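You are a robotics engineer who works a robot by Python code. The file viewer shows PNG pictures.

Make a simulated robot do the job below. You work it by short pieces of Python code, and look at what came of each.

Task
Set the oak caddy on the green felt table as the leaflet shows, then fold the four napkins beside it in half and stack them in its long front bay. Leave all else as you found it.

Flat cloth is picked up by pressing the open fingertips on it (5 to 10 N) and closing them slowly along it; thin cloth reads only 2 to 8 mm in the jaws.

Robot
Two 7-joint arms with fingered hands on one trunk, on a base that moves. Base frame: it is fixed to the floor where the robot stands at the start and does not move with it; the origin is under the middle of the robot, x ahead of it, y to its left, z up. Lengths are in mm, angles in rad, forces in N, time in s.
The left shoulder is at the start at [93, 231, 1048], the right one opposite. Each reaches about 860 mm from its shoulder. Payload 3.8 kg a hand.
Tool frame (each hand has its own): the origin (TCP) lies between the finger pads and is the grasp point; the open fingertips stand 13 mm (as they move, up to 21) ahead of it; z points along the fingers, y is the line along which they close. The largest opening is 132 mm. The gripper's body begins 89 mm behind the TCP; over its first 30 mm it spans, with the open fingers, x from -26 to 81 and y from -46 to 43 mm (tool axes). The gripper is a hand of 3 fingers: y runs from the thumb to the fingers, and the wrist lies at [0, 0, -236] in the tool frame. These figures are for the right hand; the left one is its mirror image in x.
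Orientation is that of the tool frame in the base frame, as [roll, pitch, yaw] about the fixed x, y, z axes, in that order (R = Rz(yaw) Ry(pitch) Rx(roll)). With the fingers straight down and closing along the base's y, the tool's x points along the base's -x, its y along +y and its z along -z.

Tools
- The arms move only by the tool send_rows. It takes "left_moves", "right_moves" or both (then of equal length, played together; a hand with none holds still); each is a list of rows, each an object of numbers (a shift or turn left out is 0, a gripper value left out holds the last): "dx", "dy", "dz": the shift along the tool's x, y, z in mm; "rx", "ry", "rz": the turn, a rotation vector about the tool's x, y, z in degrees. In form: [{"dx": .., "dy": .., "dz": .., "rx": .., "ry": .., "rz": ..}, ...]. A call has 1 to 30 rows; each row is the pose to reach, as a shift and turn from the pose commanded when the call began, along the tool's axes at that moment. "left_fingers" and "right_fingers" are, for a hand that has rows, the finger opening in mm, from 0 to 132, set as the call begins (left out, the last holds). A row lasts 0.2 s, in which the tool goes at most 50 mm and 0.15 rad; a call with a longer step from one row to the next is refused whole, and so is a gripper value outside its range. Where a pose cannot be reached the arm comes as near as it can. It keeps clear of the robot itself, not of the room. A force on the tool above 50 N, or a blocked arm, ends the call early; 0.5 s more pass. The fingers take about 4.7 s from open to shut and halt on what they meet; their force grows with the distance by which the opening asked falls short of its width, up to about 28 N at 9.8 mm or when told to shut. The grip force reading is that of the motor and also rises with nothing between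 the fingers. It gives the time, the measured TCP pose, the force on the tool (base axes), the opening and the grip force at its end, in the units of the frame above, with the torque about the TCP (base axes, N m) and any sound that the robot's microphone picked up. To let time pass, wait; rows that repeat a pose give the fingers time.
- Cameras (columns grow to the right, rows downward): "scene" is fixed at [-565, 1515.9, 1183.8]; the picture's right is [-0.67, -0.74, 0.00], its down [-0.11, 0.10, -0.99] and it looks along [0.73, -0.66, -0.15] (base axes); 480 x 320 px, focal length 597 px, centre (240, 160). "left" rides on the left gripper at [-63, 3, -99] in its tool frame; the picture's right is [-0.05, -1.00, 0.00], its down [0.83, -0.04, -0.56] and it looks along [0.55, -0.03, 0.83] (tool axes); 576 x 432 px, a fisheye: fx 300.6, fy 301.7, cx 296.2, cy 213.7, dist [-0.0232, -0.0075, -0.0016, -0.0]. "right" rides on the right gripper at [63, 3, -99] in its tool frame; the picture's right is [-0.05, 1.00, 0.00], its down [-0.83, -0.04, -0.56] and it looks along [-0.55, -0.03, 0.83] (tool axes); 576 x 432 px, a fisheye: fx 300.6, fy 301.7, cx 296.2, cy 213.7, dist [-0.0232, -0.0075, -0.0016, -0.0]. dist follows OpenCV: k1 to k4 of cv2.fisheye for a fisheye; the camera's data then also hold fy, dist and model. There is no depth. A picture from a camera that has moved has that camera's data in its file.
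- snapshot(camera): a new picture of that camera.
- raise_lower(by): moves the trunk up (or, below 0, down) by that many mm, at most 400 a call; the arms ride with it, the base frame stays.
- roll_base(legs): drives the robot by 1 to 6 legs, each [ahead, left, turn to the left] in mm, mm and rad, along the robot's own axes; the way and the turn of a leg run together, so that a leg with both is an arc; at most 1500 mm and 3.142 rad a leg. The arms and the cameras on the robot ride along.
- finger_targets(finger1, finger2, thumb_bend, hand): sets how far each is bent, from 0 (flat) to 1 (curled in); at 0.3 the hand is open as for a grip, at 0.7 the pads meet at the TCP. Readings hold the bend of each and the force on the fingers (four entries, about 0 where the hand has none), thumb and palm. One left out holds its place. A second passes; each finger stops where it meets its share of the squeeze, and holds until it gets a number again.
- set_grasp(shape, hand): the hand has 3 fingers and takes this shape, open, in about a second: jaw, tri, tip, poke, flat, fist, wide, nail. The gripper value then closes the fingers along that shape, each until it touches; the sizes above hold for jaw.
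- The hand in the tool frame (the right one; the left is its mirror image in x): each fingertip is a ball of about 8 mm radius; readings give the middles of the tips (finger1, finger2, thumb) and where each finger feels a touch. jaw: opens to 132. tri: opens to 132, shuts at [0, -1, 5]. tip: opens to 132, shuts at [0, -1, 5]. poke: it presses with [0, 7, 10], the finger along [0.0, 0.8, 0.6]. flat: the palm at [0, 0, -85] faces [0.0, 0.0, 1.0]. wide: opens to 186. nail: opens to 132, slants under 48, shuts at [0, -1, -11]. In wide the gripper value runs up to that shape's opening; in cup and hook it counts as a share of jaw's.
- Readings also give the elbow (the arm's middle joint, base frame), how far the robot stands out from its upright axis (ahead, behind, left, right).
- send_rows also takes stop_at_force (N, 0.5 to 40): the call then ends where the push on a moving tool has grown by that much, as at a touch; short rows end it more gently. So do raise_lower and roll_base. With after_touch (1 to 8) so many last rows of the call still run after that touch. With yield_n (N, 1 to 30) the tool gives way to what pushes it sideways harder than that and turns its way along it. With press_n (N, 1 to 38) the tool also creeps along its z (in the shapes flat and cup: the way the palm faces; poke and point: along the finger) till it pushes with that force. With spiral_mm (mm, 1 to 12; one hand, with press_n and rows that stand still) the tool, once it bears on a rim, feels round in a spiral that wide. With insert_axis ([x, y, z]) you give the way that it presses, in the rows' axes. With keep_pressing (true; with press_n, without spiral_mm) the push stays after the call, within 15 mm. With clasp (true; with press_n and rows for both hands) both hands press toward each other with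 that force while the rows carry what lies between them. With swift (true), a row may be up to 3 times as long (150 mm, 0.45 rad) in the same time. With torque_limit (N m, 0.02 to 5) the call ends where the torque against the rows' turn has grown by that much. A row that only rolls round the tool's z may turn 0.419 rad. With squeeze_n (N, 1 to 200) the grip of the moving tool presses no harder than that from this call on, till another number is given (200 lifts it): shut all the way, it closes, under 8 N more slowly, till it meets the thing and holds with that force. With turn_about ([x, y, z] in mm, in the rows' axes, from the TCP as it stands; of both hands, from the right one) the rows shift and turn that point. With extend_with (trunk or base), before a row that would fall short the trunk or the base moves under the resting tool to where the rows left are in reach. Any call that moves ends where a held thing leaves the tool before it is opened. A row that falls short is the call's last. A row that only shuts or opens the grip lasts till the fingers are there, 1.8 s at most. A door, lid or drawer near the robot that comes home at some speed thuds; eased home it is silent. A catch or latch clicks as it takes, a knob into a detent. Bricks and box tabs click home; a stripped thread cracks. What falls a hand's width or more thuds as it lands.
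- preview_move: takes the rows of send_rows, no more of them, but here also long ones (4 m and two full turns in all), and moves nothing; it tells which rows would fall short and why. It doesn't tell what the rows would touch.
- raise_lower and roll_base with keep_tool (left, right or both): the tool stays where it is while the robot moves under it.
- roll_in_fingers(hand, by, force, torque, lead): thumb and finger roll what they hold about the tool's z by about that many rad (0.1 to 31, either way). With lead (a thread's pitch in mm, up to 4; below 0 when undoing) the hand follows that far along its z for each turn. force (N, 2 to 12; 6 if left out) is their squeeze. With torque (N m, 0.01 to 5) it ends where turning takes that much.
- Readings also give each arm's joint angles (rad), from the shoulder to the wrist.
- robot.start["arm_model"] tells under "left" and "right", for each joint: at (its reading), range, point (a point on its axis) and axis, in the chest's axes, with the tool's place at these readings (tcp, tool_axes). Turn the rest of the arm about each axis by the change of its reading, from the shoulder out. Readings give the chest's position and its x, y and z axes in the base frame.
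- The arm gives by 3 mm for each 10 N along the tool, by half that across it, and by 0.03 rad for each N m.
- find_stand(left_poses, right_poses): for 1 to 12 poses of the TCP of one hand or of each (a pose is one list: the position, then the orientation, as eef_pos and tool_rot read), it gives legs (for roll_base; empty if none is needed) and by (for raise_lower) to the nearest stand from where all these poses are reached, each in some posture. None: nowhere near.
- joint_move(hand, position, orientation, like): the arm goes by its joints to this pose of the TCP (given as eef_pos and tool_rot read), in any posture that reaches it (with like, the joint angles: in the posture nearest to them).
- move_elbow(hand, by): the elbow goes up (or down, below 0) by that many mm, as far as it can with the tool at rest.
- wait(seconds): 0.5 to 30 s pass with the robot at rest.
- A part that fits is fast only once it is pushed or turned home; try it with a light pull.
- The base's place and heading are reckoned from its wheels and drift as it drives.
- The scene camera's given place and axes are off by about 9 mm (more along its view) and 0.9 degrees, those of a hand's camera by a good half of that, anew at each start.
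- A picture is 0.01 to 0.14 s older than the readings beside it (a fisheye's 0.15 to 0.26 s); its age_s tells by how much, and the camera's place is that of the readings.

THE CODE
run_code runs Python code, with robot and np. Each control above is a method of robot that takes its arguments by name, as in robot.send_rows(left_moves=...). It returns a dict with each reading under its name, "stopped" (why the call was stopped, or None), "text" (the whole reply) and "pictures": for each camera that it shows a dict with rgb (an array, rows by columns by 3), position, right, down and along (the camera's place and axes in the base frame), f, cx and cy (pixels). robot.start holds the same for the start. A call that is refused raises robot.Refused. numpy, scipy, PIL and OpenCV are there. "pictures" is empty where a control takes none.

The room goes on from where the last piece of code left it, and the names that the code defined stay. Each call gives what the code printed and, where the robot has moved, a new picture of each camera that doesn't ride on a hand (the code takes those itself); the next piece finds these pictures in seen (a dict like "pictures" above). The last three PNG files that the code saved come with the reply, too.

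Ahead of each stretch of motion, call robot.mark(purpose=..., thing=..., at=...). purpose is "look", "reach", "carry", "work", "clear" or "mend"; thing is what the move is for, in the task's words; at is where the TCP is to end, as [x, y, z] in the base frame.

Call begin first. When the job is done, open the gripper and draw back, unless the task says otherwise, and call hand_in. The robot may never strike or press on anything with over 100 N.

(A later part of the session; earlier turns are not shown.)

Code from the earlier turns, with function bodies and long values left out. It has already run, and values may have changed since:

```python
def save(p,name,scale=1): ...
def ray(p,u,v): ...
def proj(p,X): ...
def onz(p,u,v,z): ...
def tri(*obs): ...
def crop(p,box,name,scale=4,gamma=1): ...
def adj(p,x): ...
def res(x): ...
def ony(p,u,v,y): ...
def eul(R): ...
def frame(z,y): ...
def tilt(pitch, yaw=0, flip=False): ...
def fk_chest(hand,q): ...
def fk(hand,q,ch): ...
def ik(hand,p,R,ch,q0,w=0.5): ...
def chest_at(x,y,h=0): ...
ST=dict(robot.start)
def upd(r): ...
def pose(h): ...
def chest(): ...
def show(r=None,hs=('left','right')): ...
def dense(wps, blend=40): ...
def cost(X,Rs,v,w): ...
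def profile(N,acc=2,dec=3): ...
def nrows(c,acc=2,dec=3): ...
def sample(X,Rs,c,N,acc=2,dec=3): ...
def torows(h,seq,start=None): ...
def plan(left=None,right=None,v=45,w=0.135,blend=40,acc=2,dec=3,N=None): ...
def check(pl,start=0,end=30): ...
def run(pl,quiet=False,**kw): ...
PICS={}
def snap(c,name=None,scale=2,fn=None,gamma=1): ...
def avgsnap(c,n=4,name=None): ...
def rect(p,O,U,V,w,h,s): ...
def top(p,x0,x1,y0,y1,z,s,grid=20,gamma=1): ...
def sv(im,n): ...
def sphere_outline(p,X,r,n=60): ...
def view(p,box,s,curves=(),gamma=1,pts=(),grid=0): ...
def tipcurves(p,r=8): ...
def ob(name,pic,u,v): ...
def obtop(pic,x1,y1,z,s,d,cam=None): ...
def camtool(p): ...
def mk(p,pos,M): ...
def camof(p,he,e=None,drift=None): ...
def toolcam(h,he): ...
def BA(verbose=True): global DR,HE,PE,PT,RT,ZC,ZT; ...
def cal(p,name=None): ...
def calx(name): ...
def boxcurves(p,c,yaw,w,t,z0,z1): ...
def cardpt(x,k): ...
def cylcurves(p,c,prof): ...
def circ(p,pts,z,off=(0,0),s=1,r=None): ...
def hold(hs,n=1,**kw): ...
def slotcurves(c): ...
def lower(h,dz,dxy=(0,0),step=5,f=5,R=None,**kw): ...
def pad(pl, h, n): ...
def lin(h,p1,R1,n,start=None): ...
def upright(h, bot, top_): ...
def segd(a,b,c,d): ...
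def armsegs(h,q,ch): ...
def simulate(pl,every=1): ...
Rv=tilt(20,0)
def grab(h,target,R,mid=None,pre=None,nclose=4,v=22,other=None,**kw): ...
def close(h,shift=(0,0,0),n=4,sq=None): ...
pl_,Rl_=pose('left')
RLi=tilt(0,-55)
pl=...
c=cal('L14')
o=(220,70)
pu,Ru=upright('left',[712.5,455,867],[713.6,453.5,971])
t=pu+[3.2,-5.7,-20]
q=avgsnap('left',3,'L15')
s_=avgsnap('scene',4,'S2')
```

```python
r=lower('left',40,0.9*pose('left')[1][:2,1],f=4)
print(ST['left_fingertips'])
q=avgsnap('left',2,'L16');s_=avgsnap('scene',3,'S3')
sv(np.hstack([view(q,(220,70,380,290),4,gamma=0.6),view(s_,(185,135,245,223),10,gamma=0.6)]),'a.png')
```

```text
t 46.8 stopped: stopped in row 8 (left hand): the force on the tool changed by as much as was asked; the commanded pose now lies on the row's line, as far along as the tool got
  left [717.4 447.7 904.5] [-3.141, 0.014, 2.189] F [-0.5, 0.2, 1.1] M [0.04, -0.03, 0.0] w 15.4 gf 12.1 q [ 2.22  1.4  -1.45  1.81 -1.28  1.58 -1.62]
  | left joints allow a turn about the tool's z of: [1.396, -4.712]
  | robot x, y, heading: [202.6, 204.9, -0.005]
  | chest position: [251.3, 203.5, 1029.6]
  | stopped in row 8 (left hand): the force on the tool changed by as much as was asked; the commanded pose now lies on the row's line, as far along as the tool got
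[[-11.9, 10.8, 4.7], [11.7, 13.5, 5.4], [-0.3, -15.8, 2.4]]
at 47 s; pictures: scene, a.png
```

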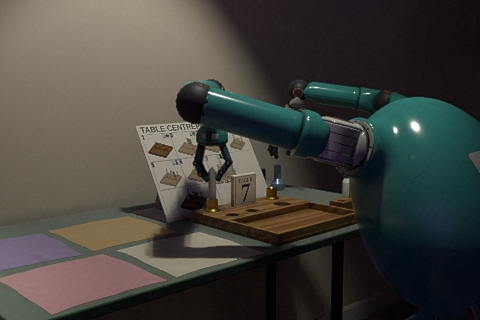

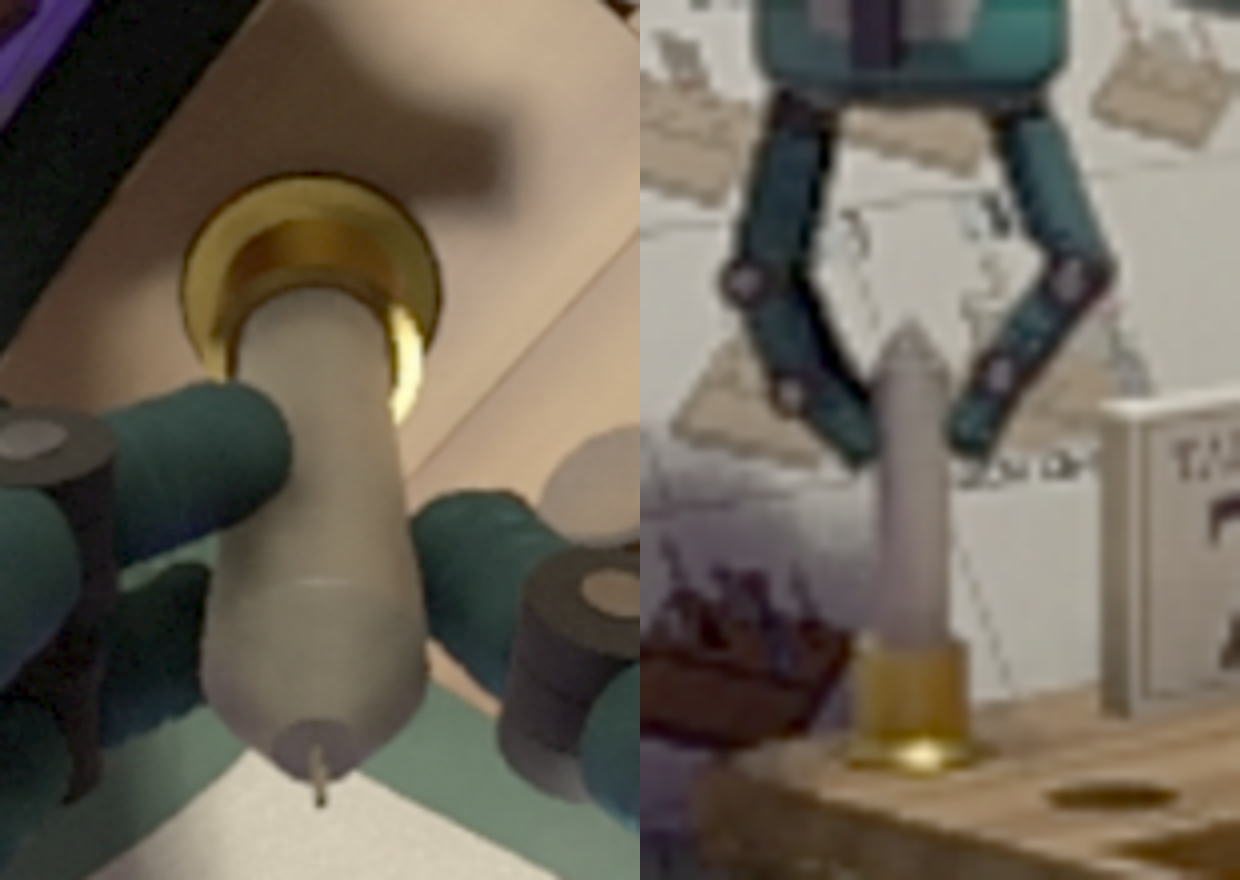

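```python
pl_,Rl_=pose('left');pr_,Rr_=pose('right')
RLc=tilt(0,-62)
tL=np.array([542.6,35.1,876.5])-1.5*RLc[:,1]
a=plan(left=[(pl_+[0,0,70],Rl_),([620,330,985],tilt(0,-58)),(tL+[5,20,100],RLc),(tL+[0,0,62],RLc)],blend=[25,100,30])
seqL=pad(a,'left',3)
tR=np.array([922.6,-35.6,850.])-4.5*Rv[:,2]-1.2*Rv[:,1]
b=plan(right=[(tR+[-6,0,30],Rv),(tR,Rv)],N=len(seqL)-6,blend=15)
pl={'left':seqL,'right':b['right']+[b['right'][-1]]*6};check(pl);simulate(pl,4)
robot.mark(purpose='reach',thing='second candle (left hand), vase (right hand)',at=list(tL+[0,0,62]))
run(pl,left_fingers=42,right_fingers=46)
p=avgsnap('right',3,'R14');q=avgsnap('left',3,'L17')
sv(view(p,(150,20,450,320),3.5,cylcurves(cal(p),[922.6,-35.6],[(25.3,803),(13.5,869)]),0.7),'a.png')
sv(view(q,(150,0,450,300),3.5,cylcurves(cal(q),[542.6,35.1],[(12.5,813),(11,889),(4,901)]),0.7),'b.png')
```

```text
rows 18 preview: every row is in reach
left fingertips at the last pose, as now bent (base frame): [[556.0, 30.0, 933.0], [546.0, 52.0, 933.0], [526.0, 28.0, 935.0]]
right fingertips at the last pose, as now bent (base frame): [[912.0, -1.0, 845.0], [934.0, -1.0, 854.0], [923.0, -74.0, 850.0]]
0 gap 442  l [717. 448. 904.] e0 elb[ 509.  666. 1127.] q[ 2.2  1.4 -1.4  1.8 -1.3  1.6 -1.6] r [901. -33. 913.] e0 elb[ 573. -192. 1091.] q[ 2.1  1.1 -1.3  1.3  1.5 -1.4 -0.9]
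4 gap 451  l [717. 448. 947.] e0 elb[ 508.  661. 1141.] q[ 2.3  1.4 -1.4  1.8 -1.2  1.7 -1.6] r [912. -36. 890.] e0 elb[ 577. -189. 1080.] q[ 2.1  1.1 -1.3  1.2  1.5 -1.4 -0.9]
8 gap 363  l [628. 325. 983.] e0 elb[ 537.  607. 1177.] q[ 2.5  1.2 -1.4  2.  -1.1  1.7 -1.2] r [919. -37. 864.] e0 elb[ 580. -187. 1068.] q[ 2.   1.1 -1.3  1.2  1.5 -1.3 -0.9]
12 gap 250  l [575. 162. 980.] e0 elb[ 578.  461. 1203.] q[ 2.6  0.7 -1.4  1.8 -1.1  1.6 -1. ] r [921. -37. 854.] e0 elb[ 581. -186. 1063.] q[ 2.   1.  -1.3  1.2  1.4 -1.3 -0.9]
16 gap 149  l [543.  39. 948.] e0 elb[ 568.  337. 1192.] q[ 2.6  0.3 -1.4  1.5 -1.1  1.5 -0.9] r [921. -37. 854.] e0 elb[ 581. -186. 1063.] q[ 2.   1.  -1.3  1.2  1.4 -1.3 -0.9]
17 gap 145  l [541.  34. 938.] e0 elb[ 568.  332. 1187.] q[ 2.6  0.3 -1.4  1.5 -1.1  1.5 -0.9] r [921. -37. 854.] e0 elb[ 581. -186. 1063.] q[ 2.   1.  -1.3  1.2  1.4 -1.3 -0.9]
t 50.8 stopped: None
  left [538.9  34.9 937.3] [3.135, 0.003, 2.056] F [-0.7, 0.1, 0.5] M [-0.01, -0.12, 0.01] w 40.7 gf 0.0 q [ 2.6   0.33 -1.4   1.55 -1.11  1.49 -0.89]
  right [921.1 -36.9 854.5] [-3.138, 0.351, -3.142] F [-0.2, 0.0, 0.0] M [-0.01, -0.04, 0.0] w 46.2 gf 0.0 q [ 2.    1.04 -1.29  1.22  1.44 -1.33 -0.93]
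  | left joints allow a turn about the tool's z of: [2.094, -4.189]
  | right joints allow a turn about the tool's z of: [3.84, -2.094]
  | robot x, y, heading: [202.6, 204.9, -0.005]
  | chest position: [251.5, 203.5, 1029.1]
at 51 s; pictures: scene, a.png, b.png
```

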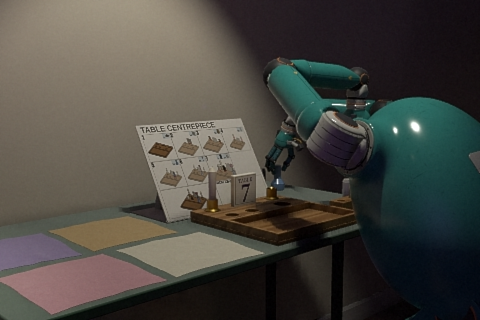

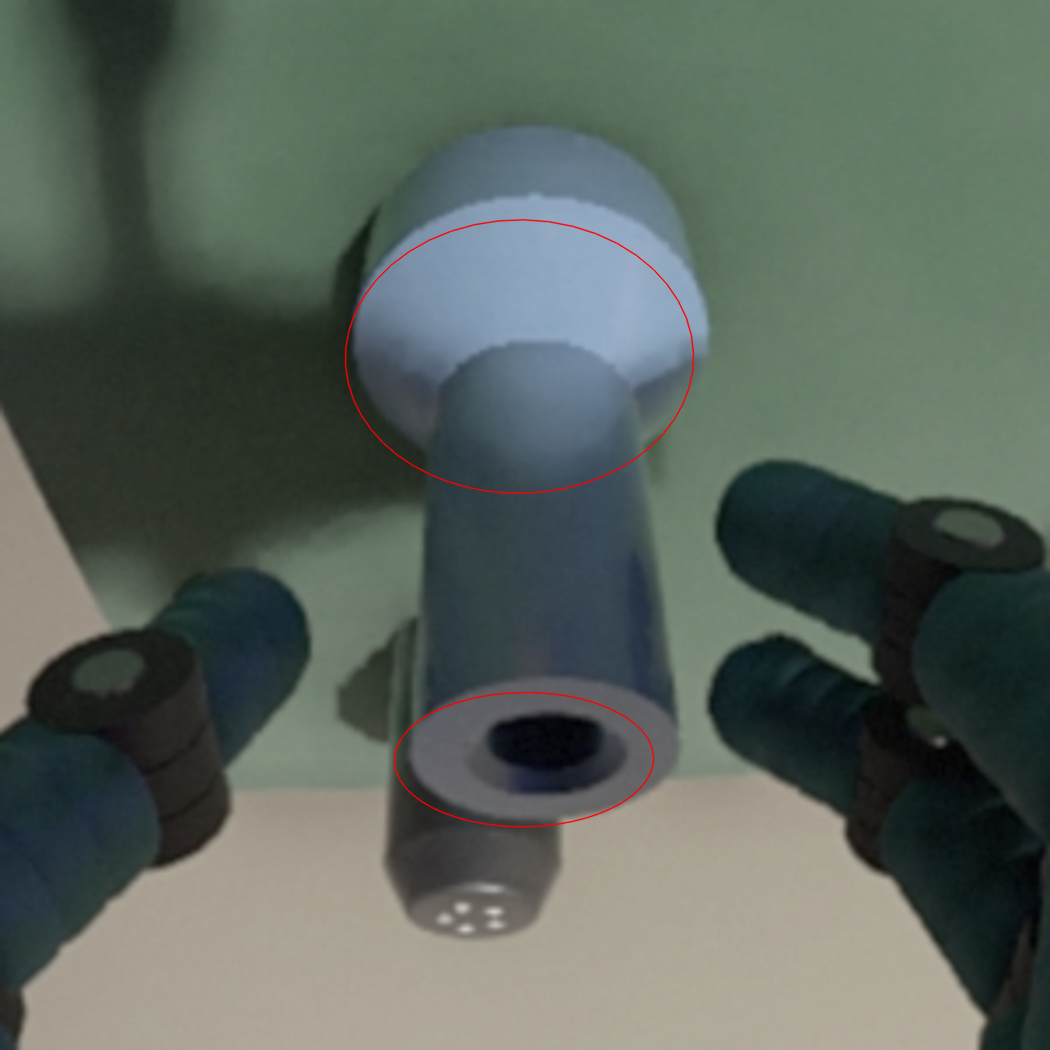

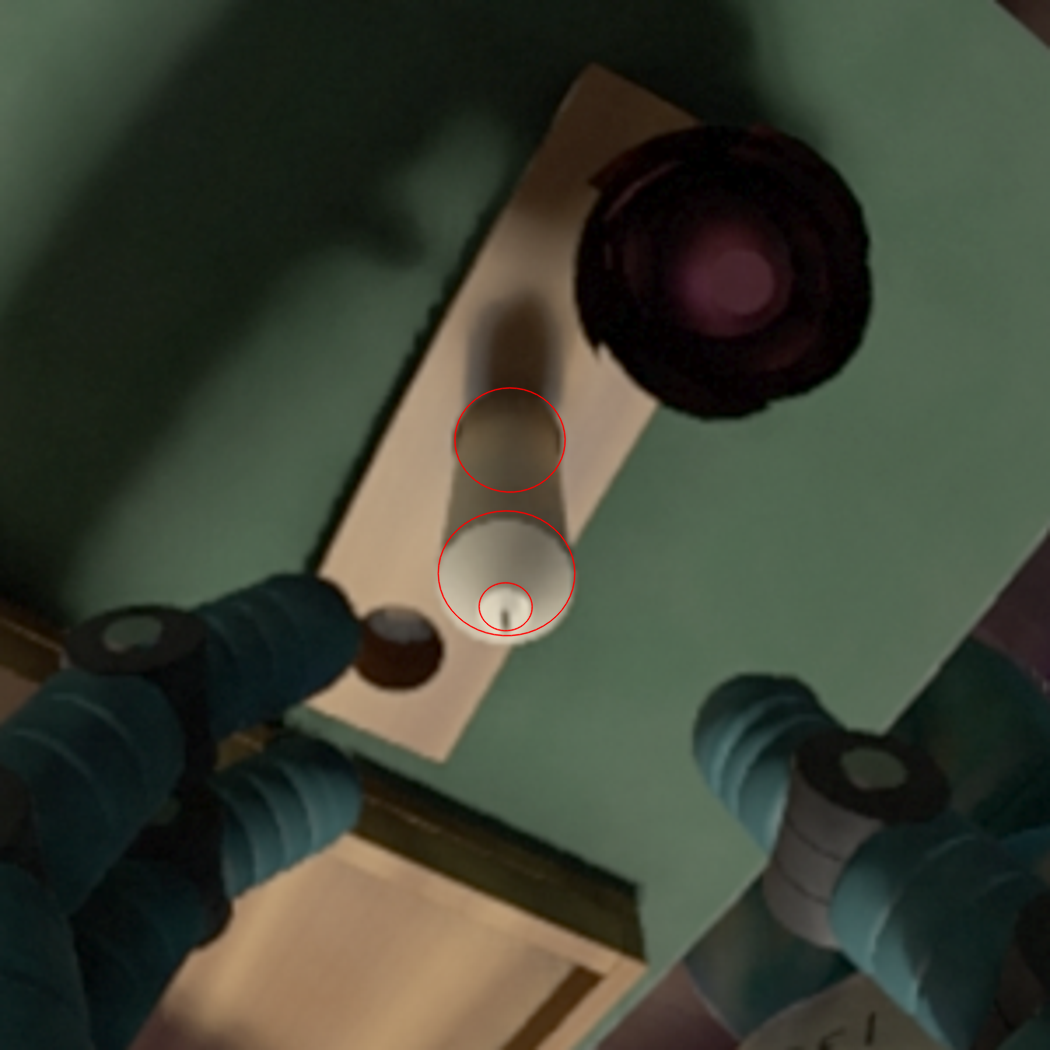

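```python
c=cal('R14');o=(150,20)
for z in (866,869,872): print('vase top',z,circ(c,[(545,677),(412,745),(679,745),(545,820),(450,697),(640,697)],z,o,3.5))
for z in (799,802,805): print('vase sh',z,circ(c,[(532,196),(353,330),(709,330),(410,232),(655,232),(425,450),(645,445)],z,o,3.5))
print('vase foot',circ(c,[(532,126),(430,158),(630,158),(670,200)],779.5,o,3.5,25.3))
c=cal('L17');o=(150,0)
for z in (889,892): print('c2',z,circ(c,[(506,518),(438,582),(575,582),(506,646)],z,o,3.5))
print('rose',[circ(c,[(575,275),(872,285),(722,125),(720,421)],z,o,3.5) for z in (905,910,915)])
```

```text
vase top 866 [925.66 -33.43  14.61   0.26]
vase top 869 [920.72 -33.39  13.87   0.25]
vase top 872 [915.78 -33.35  13.13   0.24]
vase sh 799 [922.01 -33.7   26.35   0.29]
vase sh 802 [919.79 -33.67  25.72   0.28]
vase sh 805 [917.56 -33.65  25.09   0.28]
vase foot [919.67 -33.7   15.     0.22]
c2 889 [541.71  36.5   11.22   0.15]
c2 892 [542.38  35.31  11.01   0.15]
rose [array([543.7 , -24.05,  20.4 ,   0.22]), array([544.86, -24.08,  19.66,   0.21]), array([546.03, -24.1 ,  18.93,   0.2 ])]
at 51 s; pictures: none, as the robot has not moved
```

```python
tL=np.array([542.1,35.8,876.5])-0.2*RLc[:,1]
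tR=np.array([919.9,-33.6,850.])-4.5*Rv[:,2]-0.5*Rv[:,1]
robot.mark(purpose='reach',thing='second candle (left hand), vase (right hand)',at=list(tL))
run(plan(left=[(tL+[0,0,35],RLc),(tL,RLc)],right=[(tR,Rv)],v=22,blend=15),left_fingers=32,right_fingers=40)
pl={h:[pose(h)]*5 for h in('left','right')}
run(pl,left_fingers=0,right_fingers=0,squeeze_n=13)
print(ST['left_fingertips'],ST['left_finger forces'],ST['right_fingertips'],ST['right_finger forces'])
p=avgsnap('right',2,'R15');q=avgsnap('left',2,'L18')
sv(view(p,(150,20,450,320),3,cylcurves(cal(p),[919.9,-33.6],[(25.5,802),(13.8,869.5)]),0.7),'a.png')
sv(view(q,(150,0,450,300),3,cylcurves(cal(q),[542.1,35.8],[(12.5,813),(11,890),(4,902)]),0.7),'b.png')
```

```text
t 52.2 stopped: None
  left [542.6  35.8 876.4] [-3.138, -0.002, 2.056] F [-0.3, 0.1, 0.2] M [-0.02, -0.05, 0.01] w 31.0 gf 0.0 q [ 2.51  0.3  -1.47  1.6  -1.2   1.4  -0.86]
  right [918.2 -34.1 854.3] [3.138, 0.344, 3.14] F [0.0, 0.1, 0.0] M [-0.01, 0.0, 0.0] w 39.6 gf 0.1 q [ 2.    1.04 -1.28  1.22  1.44 -1.34 -0.92]
  | left joints allow a turn about the tool's z of: [2.094, -4.189]
  | right joints allow a turn about the tool's z of: [3.84, -2.094]
  | robot x, y, heading: [202.6, 204.9, -0.005]
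  | chest position: [251.6, 203.5, 1029.0]
t 54.4 stopped: None
  left [542.5  35.7 876.8] [-3.138, -0.002, 2.056] F [-0.3, 0.0, 0.4] M [0.04, -0.06, 0.01] w 12.8 gf 8.8 q [ 2.51  0.3  -1.47  1.6  -1.2   1.4  -0.86]
  right [918.1 -34.1 854. ] [3.138, 0.344, 3.14] F [0.1, -0.2, 0.9] M [-0.01, 0.0, -0.01] w 18.0 gf 9.9 q [ 2.    1.04 -1.28  1.22  1.44 -1.34 -0.92]
  | left joints allow a turn about the tool's z of: [2.094, -4.189]
  | right joints allow a turn about the tool's z of: [3.84, -2.094]
  | robot x, y, heading: [202.6, 204.9, -0.005]
  | chest position: [251.5, 203.5, 1029.0]
[[-12.1, 13.1, 4.8], [12.5, 13.8, 6.5], [0.0, -16.4, 3.9]] [3.6, 5.8, 0.1, 0.0, 9.0, 0.1] [[12.0, 16.4, 5.0], [-11.8, 16.3, 5.3], [-0.7, -17.8, 4.1]] [5.0, 4.5, 0.1, 0.0, 9.6, 0.1]
at 54 s; pictures: scene, a.png, b.png
```

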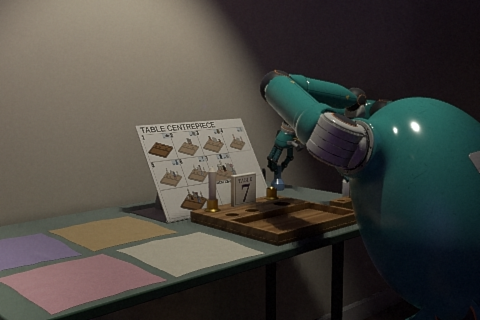

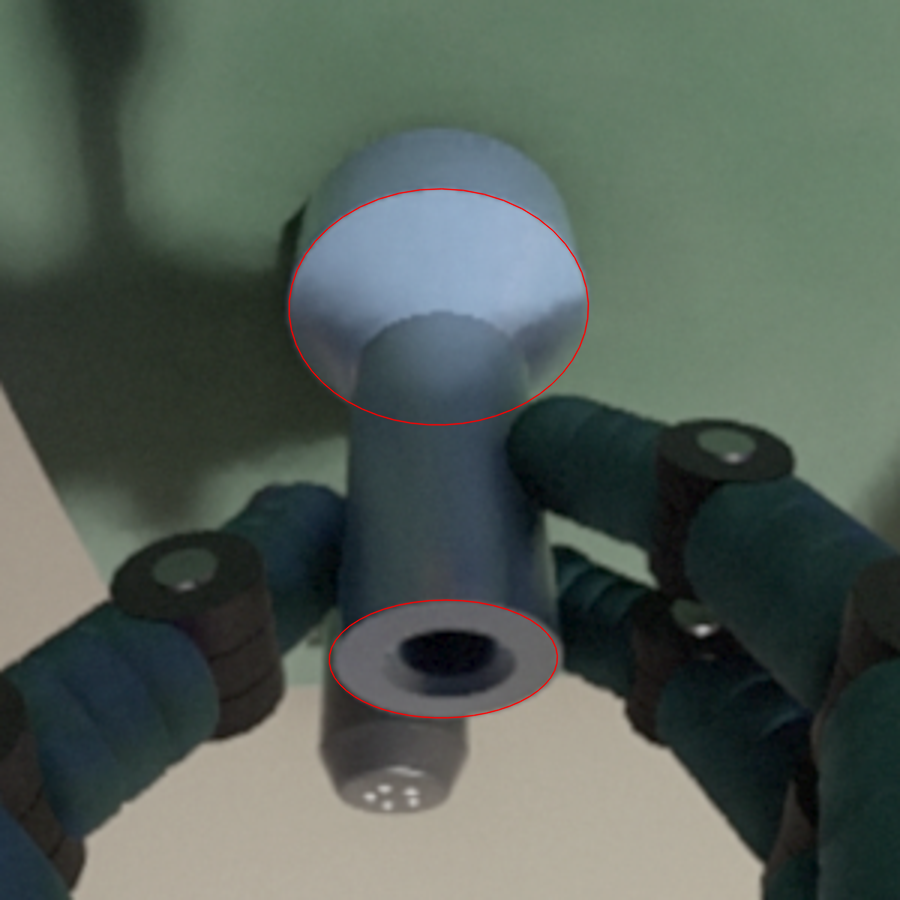

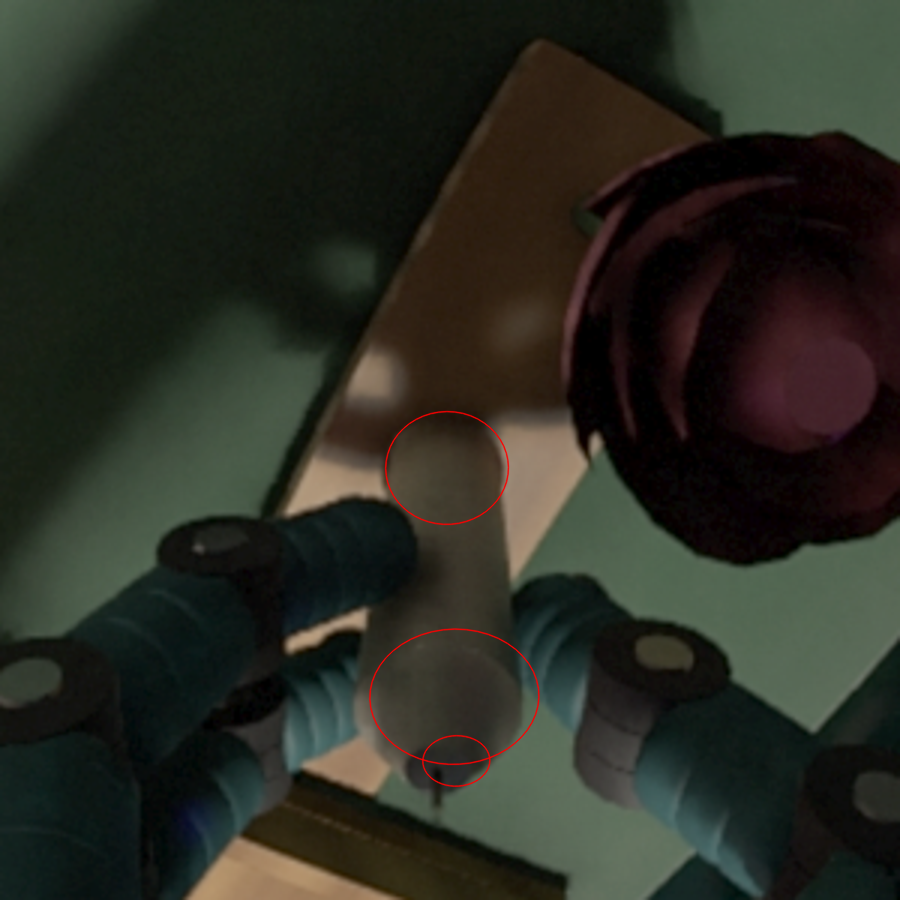

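```python
pl_,Rl_=pose('left')
RLi=tilt(0,-55)
pl=plan(left=[(pl_+[0,0,88],Rl_),([718,208,966],RLi),([718,208,948],RLi)],blend=[40,15],acc=3);check(pl);simulate(pl,4)
robot.mark(purpose='carry',thing='second candle to the right holder',at=[718,208,948])
run(pl)
q=avgsnap('left',3,'L19');s_=avgsnap('scene',4,'S4')
sv(view(q,(220,70,380,290),5,cylcurves(cal(q),[718,208],[(16.3,843)]),0.6),'a.png')
sv(view(s_,(245,125,305,210),10,gamma=0.6),'b.png')
```

```text
rows 11 preview: every row is in reach
left fingertips at the last pose, as now bent (base frame): [[735.0, 207.0, 943.0], [722.0, 227.0, 942.0], [704.0, 200.0, 944.0]]
0 gap 160  l [542.  36. 887.] e0 elb[ 581.  330. 1159.] q[ 2.5  0.3 -1.5  1.6 -1.2  1.4 -0.9]
4 gap 173  l [594.  87. 965.] e0 elb[ 582.  385. 1189.] q[ 2.6  0.5 -1.4  1.5 -1.1  1.6 -1. ]
8 gap 211  l [706. 196. 966.] e0 elb[ 593.  471. 1171.] q[ 2.5  0.7 -1.4  1.5 -1.2  1.6 -1.3]
10 gap 219  l [718. 208. 948.] e0 elb[ 596.  480. 1161.] q[ 2.4  0.8 -1.5  1.5 -1.2  1.6 -1.3]
t 57.1 stopped: None
  left [717.1 209.1 948.6] [-3.14, 0.0, 2.182] F [-0.3, -0.2, -0.1] M [0.04, -0.06, 0.0] w 12.8 gf 9.6 q [ 2.43  0.77 -1.46  1.48 -1.19  1.61 -1.29]
  | left joints allow a turn about the tool's z of: [1.745, -4.712]
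  | robot x, y, heading: [202.6, 204.9, -0.005]
  | chest position: [251.4, 203.5, 1029.6]
at 57 s; pictures: scene, a.png, b.png
```

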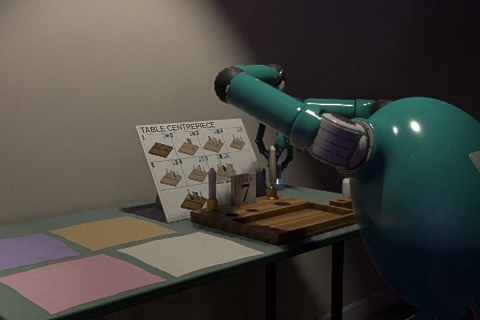

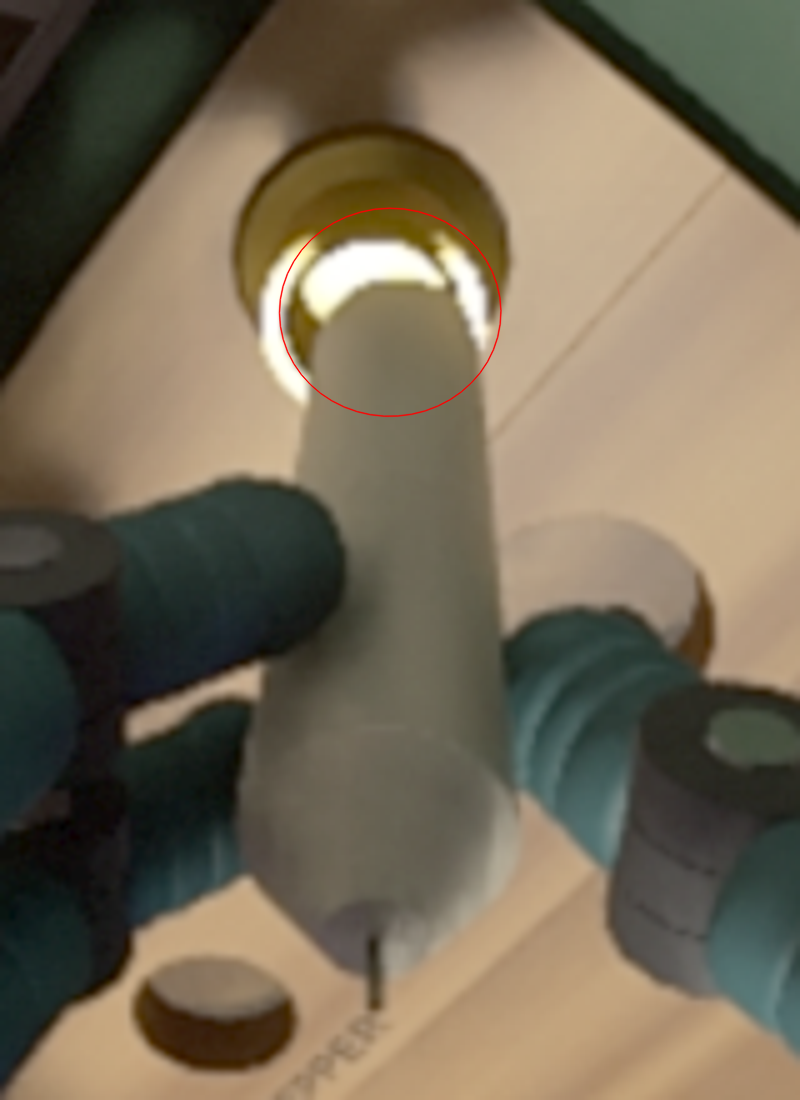

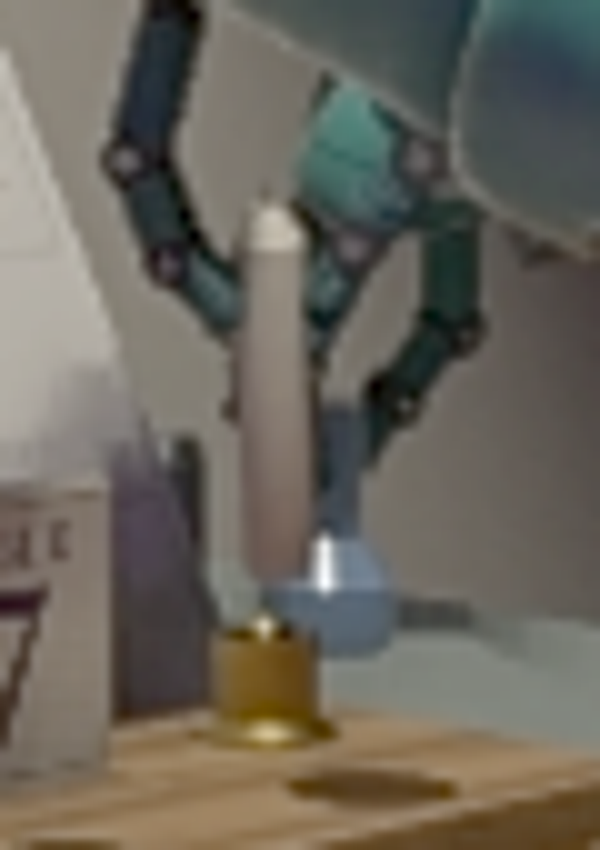

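```python
c=cal('L19');o=(220,70)
h=circ(c,[(372,124),(234,255),(510,255),(272,163),(472,163),(250,320),(495,320)],809,o,5);print('hole',h)
rim=circ(c,[(259,325),(490,325),(300,238),(447,238),(300,402),(275,372)],842,o,5);print('rim',rim)
b=circ(c,[(393,280),(342,302),(443,293),(315,350),(474,345)],859.5,o,5,11);print('bot',b)
sh=circ(c,[(383,727),(237,835),(521,840),(290,750),(478,752)],963.5,o,5);print('shoulder',sh)
pu,Ru=upright('left',[b[0],b[1],859.5],[sh[0],sh[1],963.5])
d=(h[:2]+rim[:2])/2-b[:2];print(d)
if np.abs(d).max()<7:
    t=pu+[d[0],d[1],-12.5]
    robot.mark(purpose='carry',thing='second candle into the right holder',at=list(t-[0,0,32]))
    run(plan(left=[(t+[0,0,4],Ru),(t,Ru)],v=10,blend=3))
    q=avgsnap('left',3,'L20');s_=avgsnap('scene',4,'S5')
    sv(np.hstack([view(q,(250,80,350,180),8,gamma=0.6),view(s_,(252,165,292,205),20,gamma=0.6)]),'a.png')
```

```text
hole [719.38 210.54  23.48   0.26]
rim [718.74 210.7   17.01   0.15]
bot [717.01 208.19  15.     0.24]
shoulder [717.65 211.42  11.06   0.23]
[2.05 2.43]
t 58.2 stopped: None
  left [719.1 208.6 935.7] [3.121, -0.014, 2.181] F [-0.6, -0.1, -0.1] M [0.02, -0.11, 0.02] w 12.8 gf 8.7 q [ 2.42  0.75 -1.48  1.49 -1.22  1.6  -1.28]
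  | left joints allow a turn about the tool's z of: [1.745, -4.712]
  | robot x, y, heading: [202.6, 204.8, -0.005]
  | chest position: [251.5, 203.5, 1029.6]
at 58 s; pictures: scene, a.png
```

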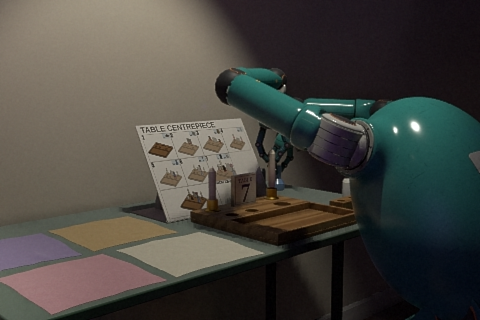

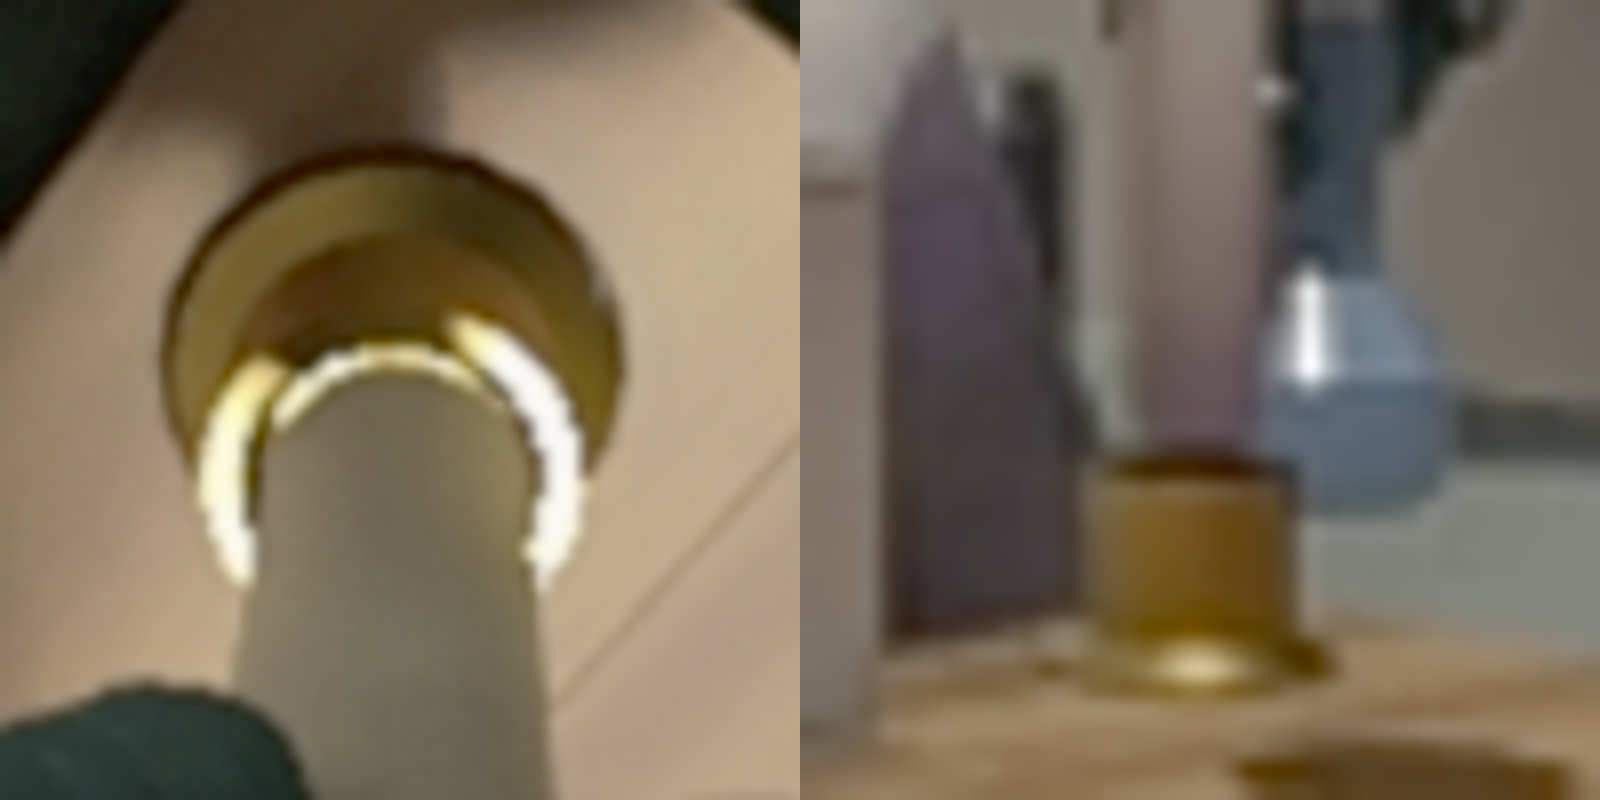

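```python
r=lower('left',38,0.3*pose('left')[1][:2,1],f=4)
q=avgsnap('left',2,'L21');s_=avgsnap('scene',3,'S6')
sv(np.hstack([view(q,(220,70,380,290),4,gamma=0.6),view(s_,(245,125,305,213),10,gamma=0.6)]),'a.png')
```

```text
t 59.3 stopped: stopped in row 3 (left hand): the force on the tool changed by as much as was asked; the commanded pose now lies on the row's line, as far along as the tool got
  left [718.7 208.2 931.1] [3.121, -0.016, 2.181] F [-0.3, 0.0, 1.0] M [0.03, -0.05, 0.0] w 13.2 gf 11.2 q [ 2.41  0.75 -1.48  1.49 -1.22  1.59 -1.28]
  | left joints allow a turn about the tool's z of: [1.745, -4.712]
  | robot x, y, heading: [202.6, 204.8, -0.005]
  | chest position: [251.3, 203.5, 1029.6]
  | stopped in row 3 (left hand): the force on the tool changed by as much as was asked; the commanded pose now lies on the row's line, as far along as the tool got
at 59 s; pictures: scene, a.png
```

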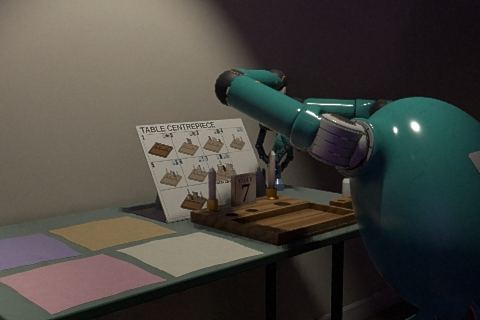

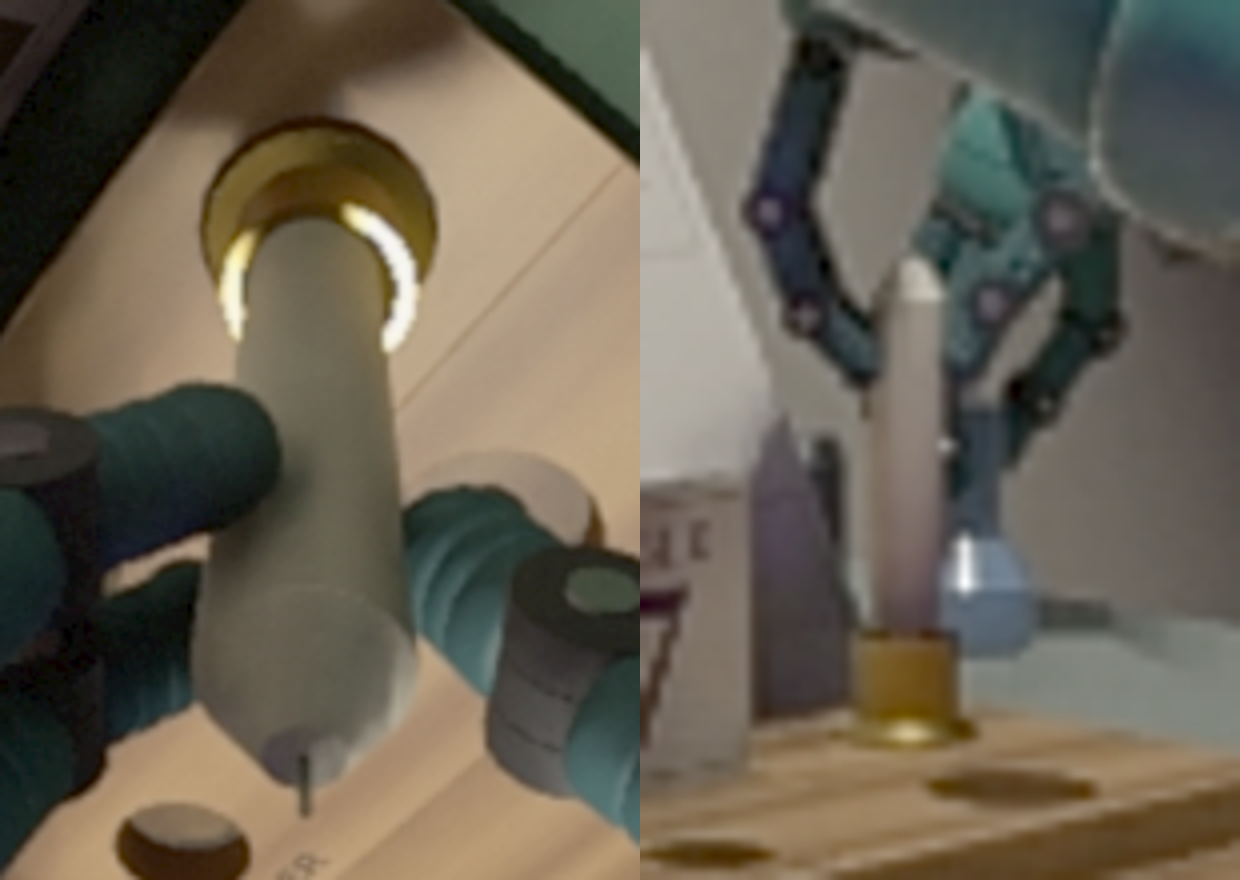

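```python
q=avgsnap('left',5,'L21')
sv(np.hstack([view(q,(262,90,337,170),10,gamma=0.6),view(PICS['L16'],(262,102,337,182),10,gamma=0.6)]),'a.png')
```

```text
at 59 s; pictures: a.png
```

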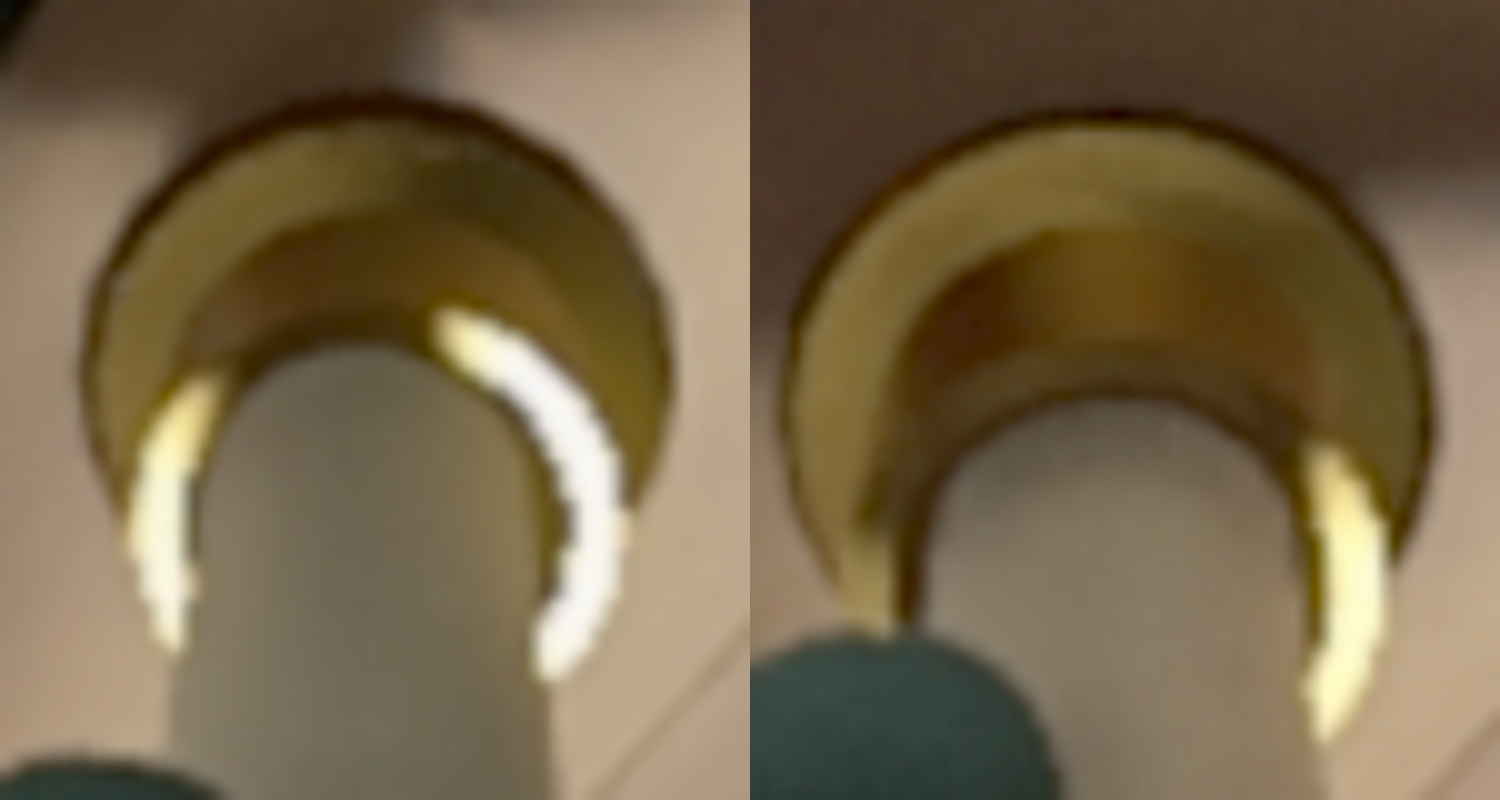

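```python
p,R=pose('left');d=2.3*R[:,0]-0.7*R[:,1];d[2]=0
seq=[(p+d*0.6+[0,0,1],R),(p+d+[0,0,0.5],R)]+[(p+d+[0,0,-z],R) for z in (3,8,13,18,23,28,32)]
robot.mark(purpose='carry',thing='second candle into the right holder',at=list(p+d-[0,0,27]))
r=run({'left':seq},stop_at_force=4)
q=avgsnap('left',2,'L22');s_=avgsnap('scene',3,'S7')
sv(np.hstack([view(q,(220,70,380,290),4,gamma=0.6),view(s_,(245,125,305,213),10,gamma=0.6)]),'a.png')
```

```text
t 61.8 stopped: stopped in row 9 (left hand): the force on the tool changed by as much as was asked; the commanded pose now lies on the row's line, as far along as the tool got
  left [716.7 210.1 905.3] [3.119, -0.016, 2.182] F [-0.1, -0.1, 1.4] M [0.04, -0.04, 0.01] w 13.2 gf 11.1 q [ 2.37  0.76 -1.49  1.54 -1.26  1.55 -1.25]
  | left joints allow a turn about the tool's z of: [1.745, -4.712]
  | robot x, y, heading: [202.6, 204.9, -0.005]
  | chest position: [251.4, 203.5, 1029.6]
  | stopped in row 9 (left hand): the force on the tool changed by as much as was asked; the commanded pose now lies on the row's line, as far along as the tool got
at 62 s; pictures: scene, a.png
```

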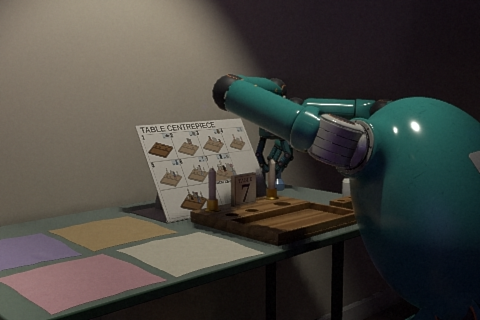

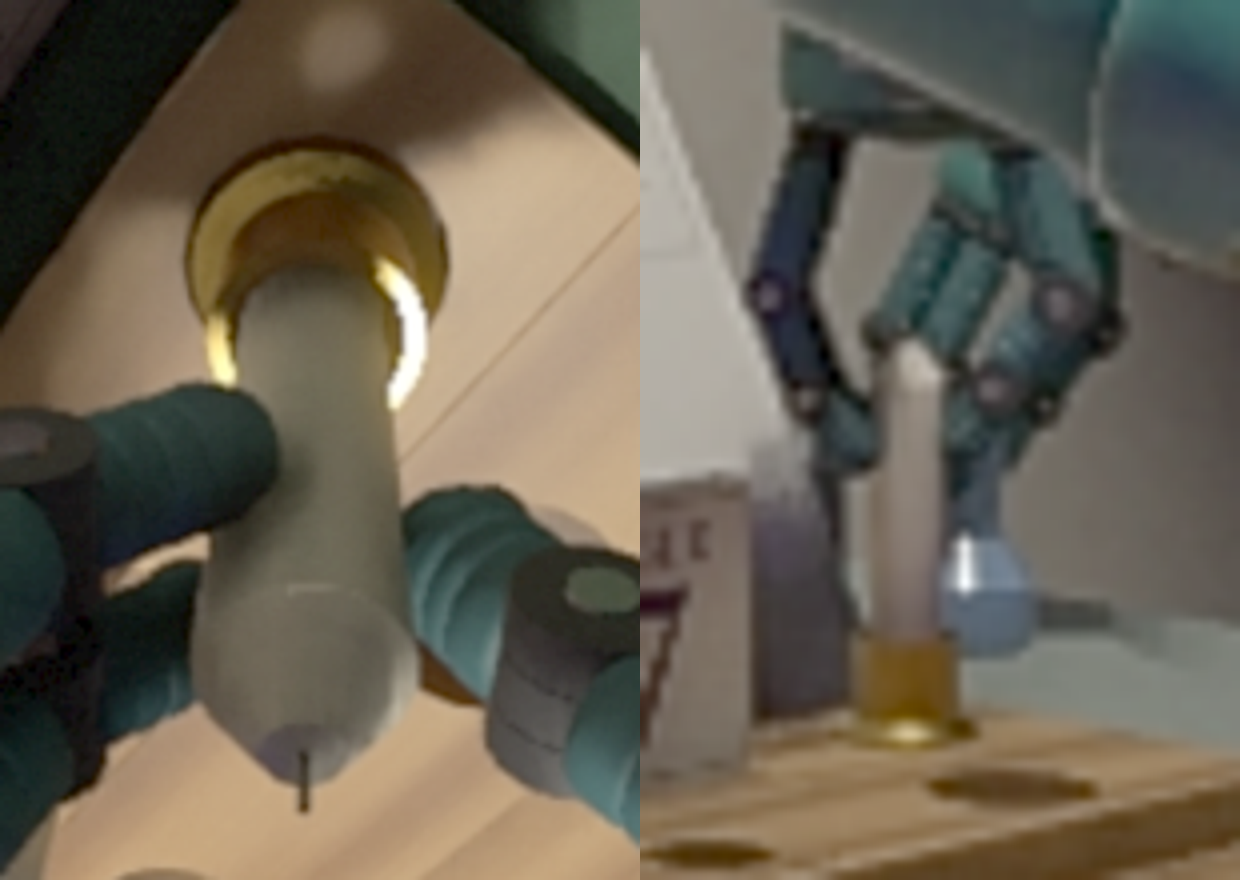

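```python
pl_,Rl_=pose('left');pr_,Rr_=pose('right')
a=plan(left=[(pl_+[0,0,75],Rl_),([650,400,1010],tilt(0,-30)),([620,660,1010],tilt(0,20))],blend=[25,100])
seqL=pad(a,'left',3)
Rv2=tilt(19.7,15)
tR=np.array([642.5,241.3,0])-np.array([1.8*np.cos(.26),1.8*np.sin(.26),0])-0.5*Rv2[:,1]+[0,0,902]
b=plan(right=[(pr_+[-5,0,62],Rr_),([660,90,920],tilt(19.7,8)),(tR+[0,0,15],Rv2),(tR,Rv2)],N=len(seqL)-3,blend=[35,90,12])
pl={'left':seqL,'right':pad(b,'right',len(seqL)-len(b['right']))};check(pl);simulate(pl,2)
```

```text
rows 18 preview: every row is in reach
left fingertips at the last pose, as now bent (base frame): [[626.0, 676.0, 1007.0], [603.0, 669.0, 1007.0], [624.0, 646.0, 1008.0]]
right fingertips at the last pose, as now bent (base frame): [[627.0, 254.0, 893.0], [650.0, 259.0, 901.0], [647.0, 223.0, 898.0]]
0 gap 226  l [717. 210. 905.] e0 elb[ 602.  481. 1144.] q[ 2.4  0.8 -1.5  1.5 -1.3  1.6 -1.3] r [918. -34. 854.] e0 elb[ 581. -186. 1062.] q[ 2.   1.  -1.3  1.2  1.4 -1.3 -0.9]
2 gap 226  l [717. 210. 905.] e0 elb[ 602.  481. 1144.] q[ 2.4  0.8 -1.5  1.5 -1.3  1.6 -1.3] r [918. -34. 854.] e0 elb[ 581. -186. 1062.] q[ 2.   1.  -1.3  1.2  1.4 -1.3 -0.9]
4 gap 223  l [717. 210. 950.] e0 elb[ 595.  477. 1164.] q[ 2.4  0.8 -1.5  1.5 -1.2  1.6 -1.3] r [914. -34. 892.] e0 elb[ 579. -186. 1079.] q[ 2.1  1.1 -1.3  1.2  1.5 -1.4 -0.9]
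6 gap 246  l [695. 273. 990.] e0 elb[ 570.  538. 1184.] q[ 2.5  1.  -1.4  1.6 -1.1  1.7 -1.2] r [855.  -5. 917.] e0 elb[ 560. -212. 1095.] q[ 2.1  1.2 -1.2  1.5  1.5 -1.5 -0.8]
8 gap 301  l [ 667.  357. 1002.] e0 elb[ 527.  615. 1184.] q[ 2.5  1.2 -1.4  1.8 -1.1  1.7 -1. ] r [785.  29. 918.] e0 elb[ 547. -228. 1101.] q[ 2.1  1.2 -1.2  1.8  1.5 -1.5 -0.5]
10 gap 365  l [ 647.  440. 1009.] e0 elb[ 474.  673. 1174.] q[ 2.5  1.5 -1.5  1.9 -1.1  1.8 -0.9] r [717.  64. 919.] e0 elb[ 545. -227. 1109.] q[ 2.1  1.2 -1.2  2.1  1.5 -1.5 -0.3]
12 gap 408  l [ 636.  520. 1010.] e0 elb[ 424.  711. 1157.] q[ 2.5  1.7 -1.5  1.9 -1.1  1.8 -0.9] r [664. 120. 919.] e0 elb[ 568. -191. 1118.] q[ 2.2  1.1 -1.2  2.2  1.6 -1.6 -0.1]
14 gap 375  l [ 627.  600. 1010.] e0 elb[ 381.  733. 1141.] q[ 2.5  1.8 -1.5  1.9 -1.2  1.9 -0.8] r [647. 194. 918.] e0 elb[ 597. -121. 1122.] q[ 2.3  0.9 -1.2  2.1  1.5 -1.6 -0. ]
16 gap 344  l [ 621.  650. 1010.] e0 elb[ 360.  740. 1132.] q[ 2.5  1.9 -1.5  1.8 -1.2  1.9 -0.8] r [641. 240. 912.] e0 elb[ 608.  -76. 1121.] q[ 2.3  0.7 -1.3  2.   1.5 -1.6 -0. ]
17 gap 346  l [ 620.  660. 1010.] e0 elb[ 356.  741. 1131.] q[ 2.5  1.9 -1.5  1.8 -1.2  1.9 -0.8] r [641. 240. 902.] e0 elb[ 609.  -76. 1115.] q[ 2.3  0.7 -1.3  2.   1.5 -1.6 -0. ]
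at 62 s; pictures: scene
```

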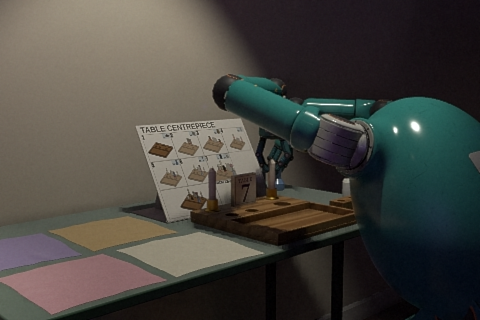

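```python
robot.mark(purpose='carry',thing='vase to its hole (left hand lets go of the candle and draws off)',at=list(tR))
run(pl,left_fingers=50,right_fingers=0)
p=avgsnap('right',3,'R16');q=avgsnap('left',3,'L23');s_=avgsnap('scene',3,'S8')
sv(np.hstack([view(p,(200,10,400,280),4,cylcurves(cal(p),[642.5,241.3],[(26.3,812.3)]),0.7),view(s_,(255,160,315,232),15,gamma=0.6)[:1080,:600]]),'a.png')
sv(view(q,(0,0,576,432),2,gamma=0.8),'b.png')
```

```text
t 66.9 stopped: None
  left [ 618.9  659.9 1011.5] [3.138, -0.002, -2.791] F [-0.2, -0.1, 0.3] M [0.02, -0.04, 0.01] w 49.9 gf 0.0 q [ 2.44  1.93 -1.46  1.75 -1.24  1.95 -0.81]
  right [640.8 240.6 902.4] [3.141, 0.344, -2.878] F [-0.1, 0.0, -1.3] M [-0.01, -0.01, 0.0] w 18.0 gf 13.1 q [ 2.26  0.73 -1.26  2.04  1.49 -1.58 -0.02]
  | left joints allow a turn about the tool's z of: [2.094, -3.665]
  | right joints allow a turn about the tool's z of: [2.967, -2.967]
  | robot x, y, heading: [202.6, 204.8, -0.005]
  | chest position: [251.6, 203.5, 1029.4]
at 67 s; pictures: scene, a.png, b.png
```

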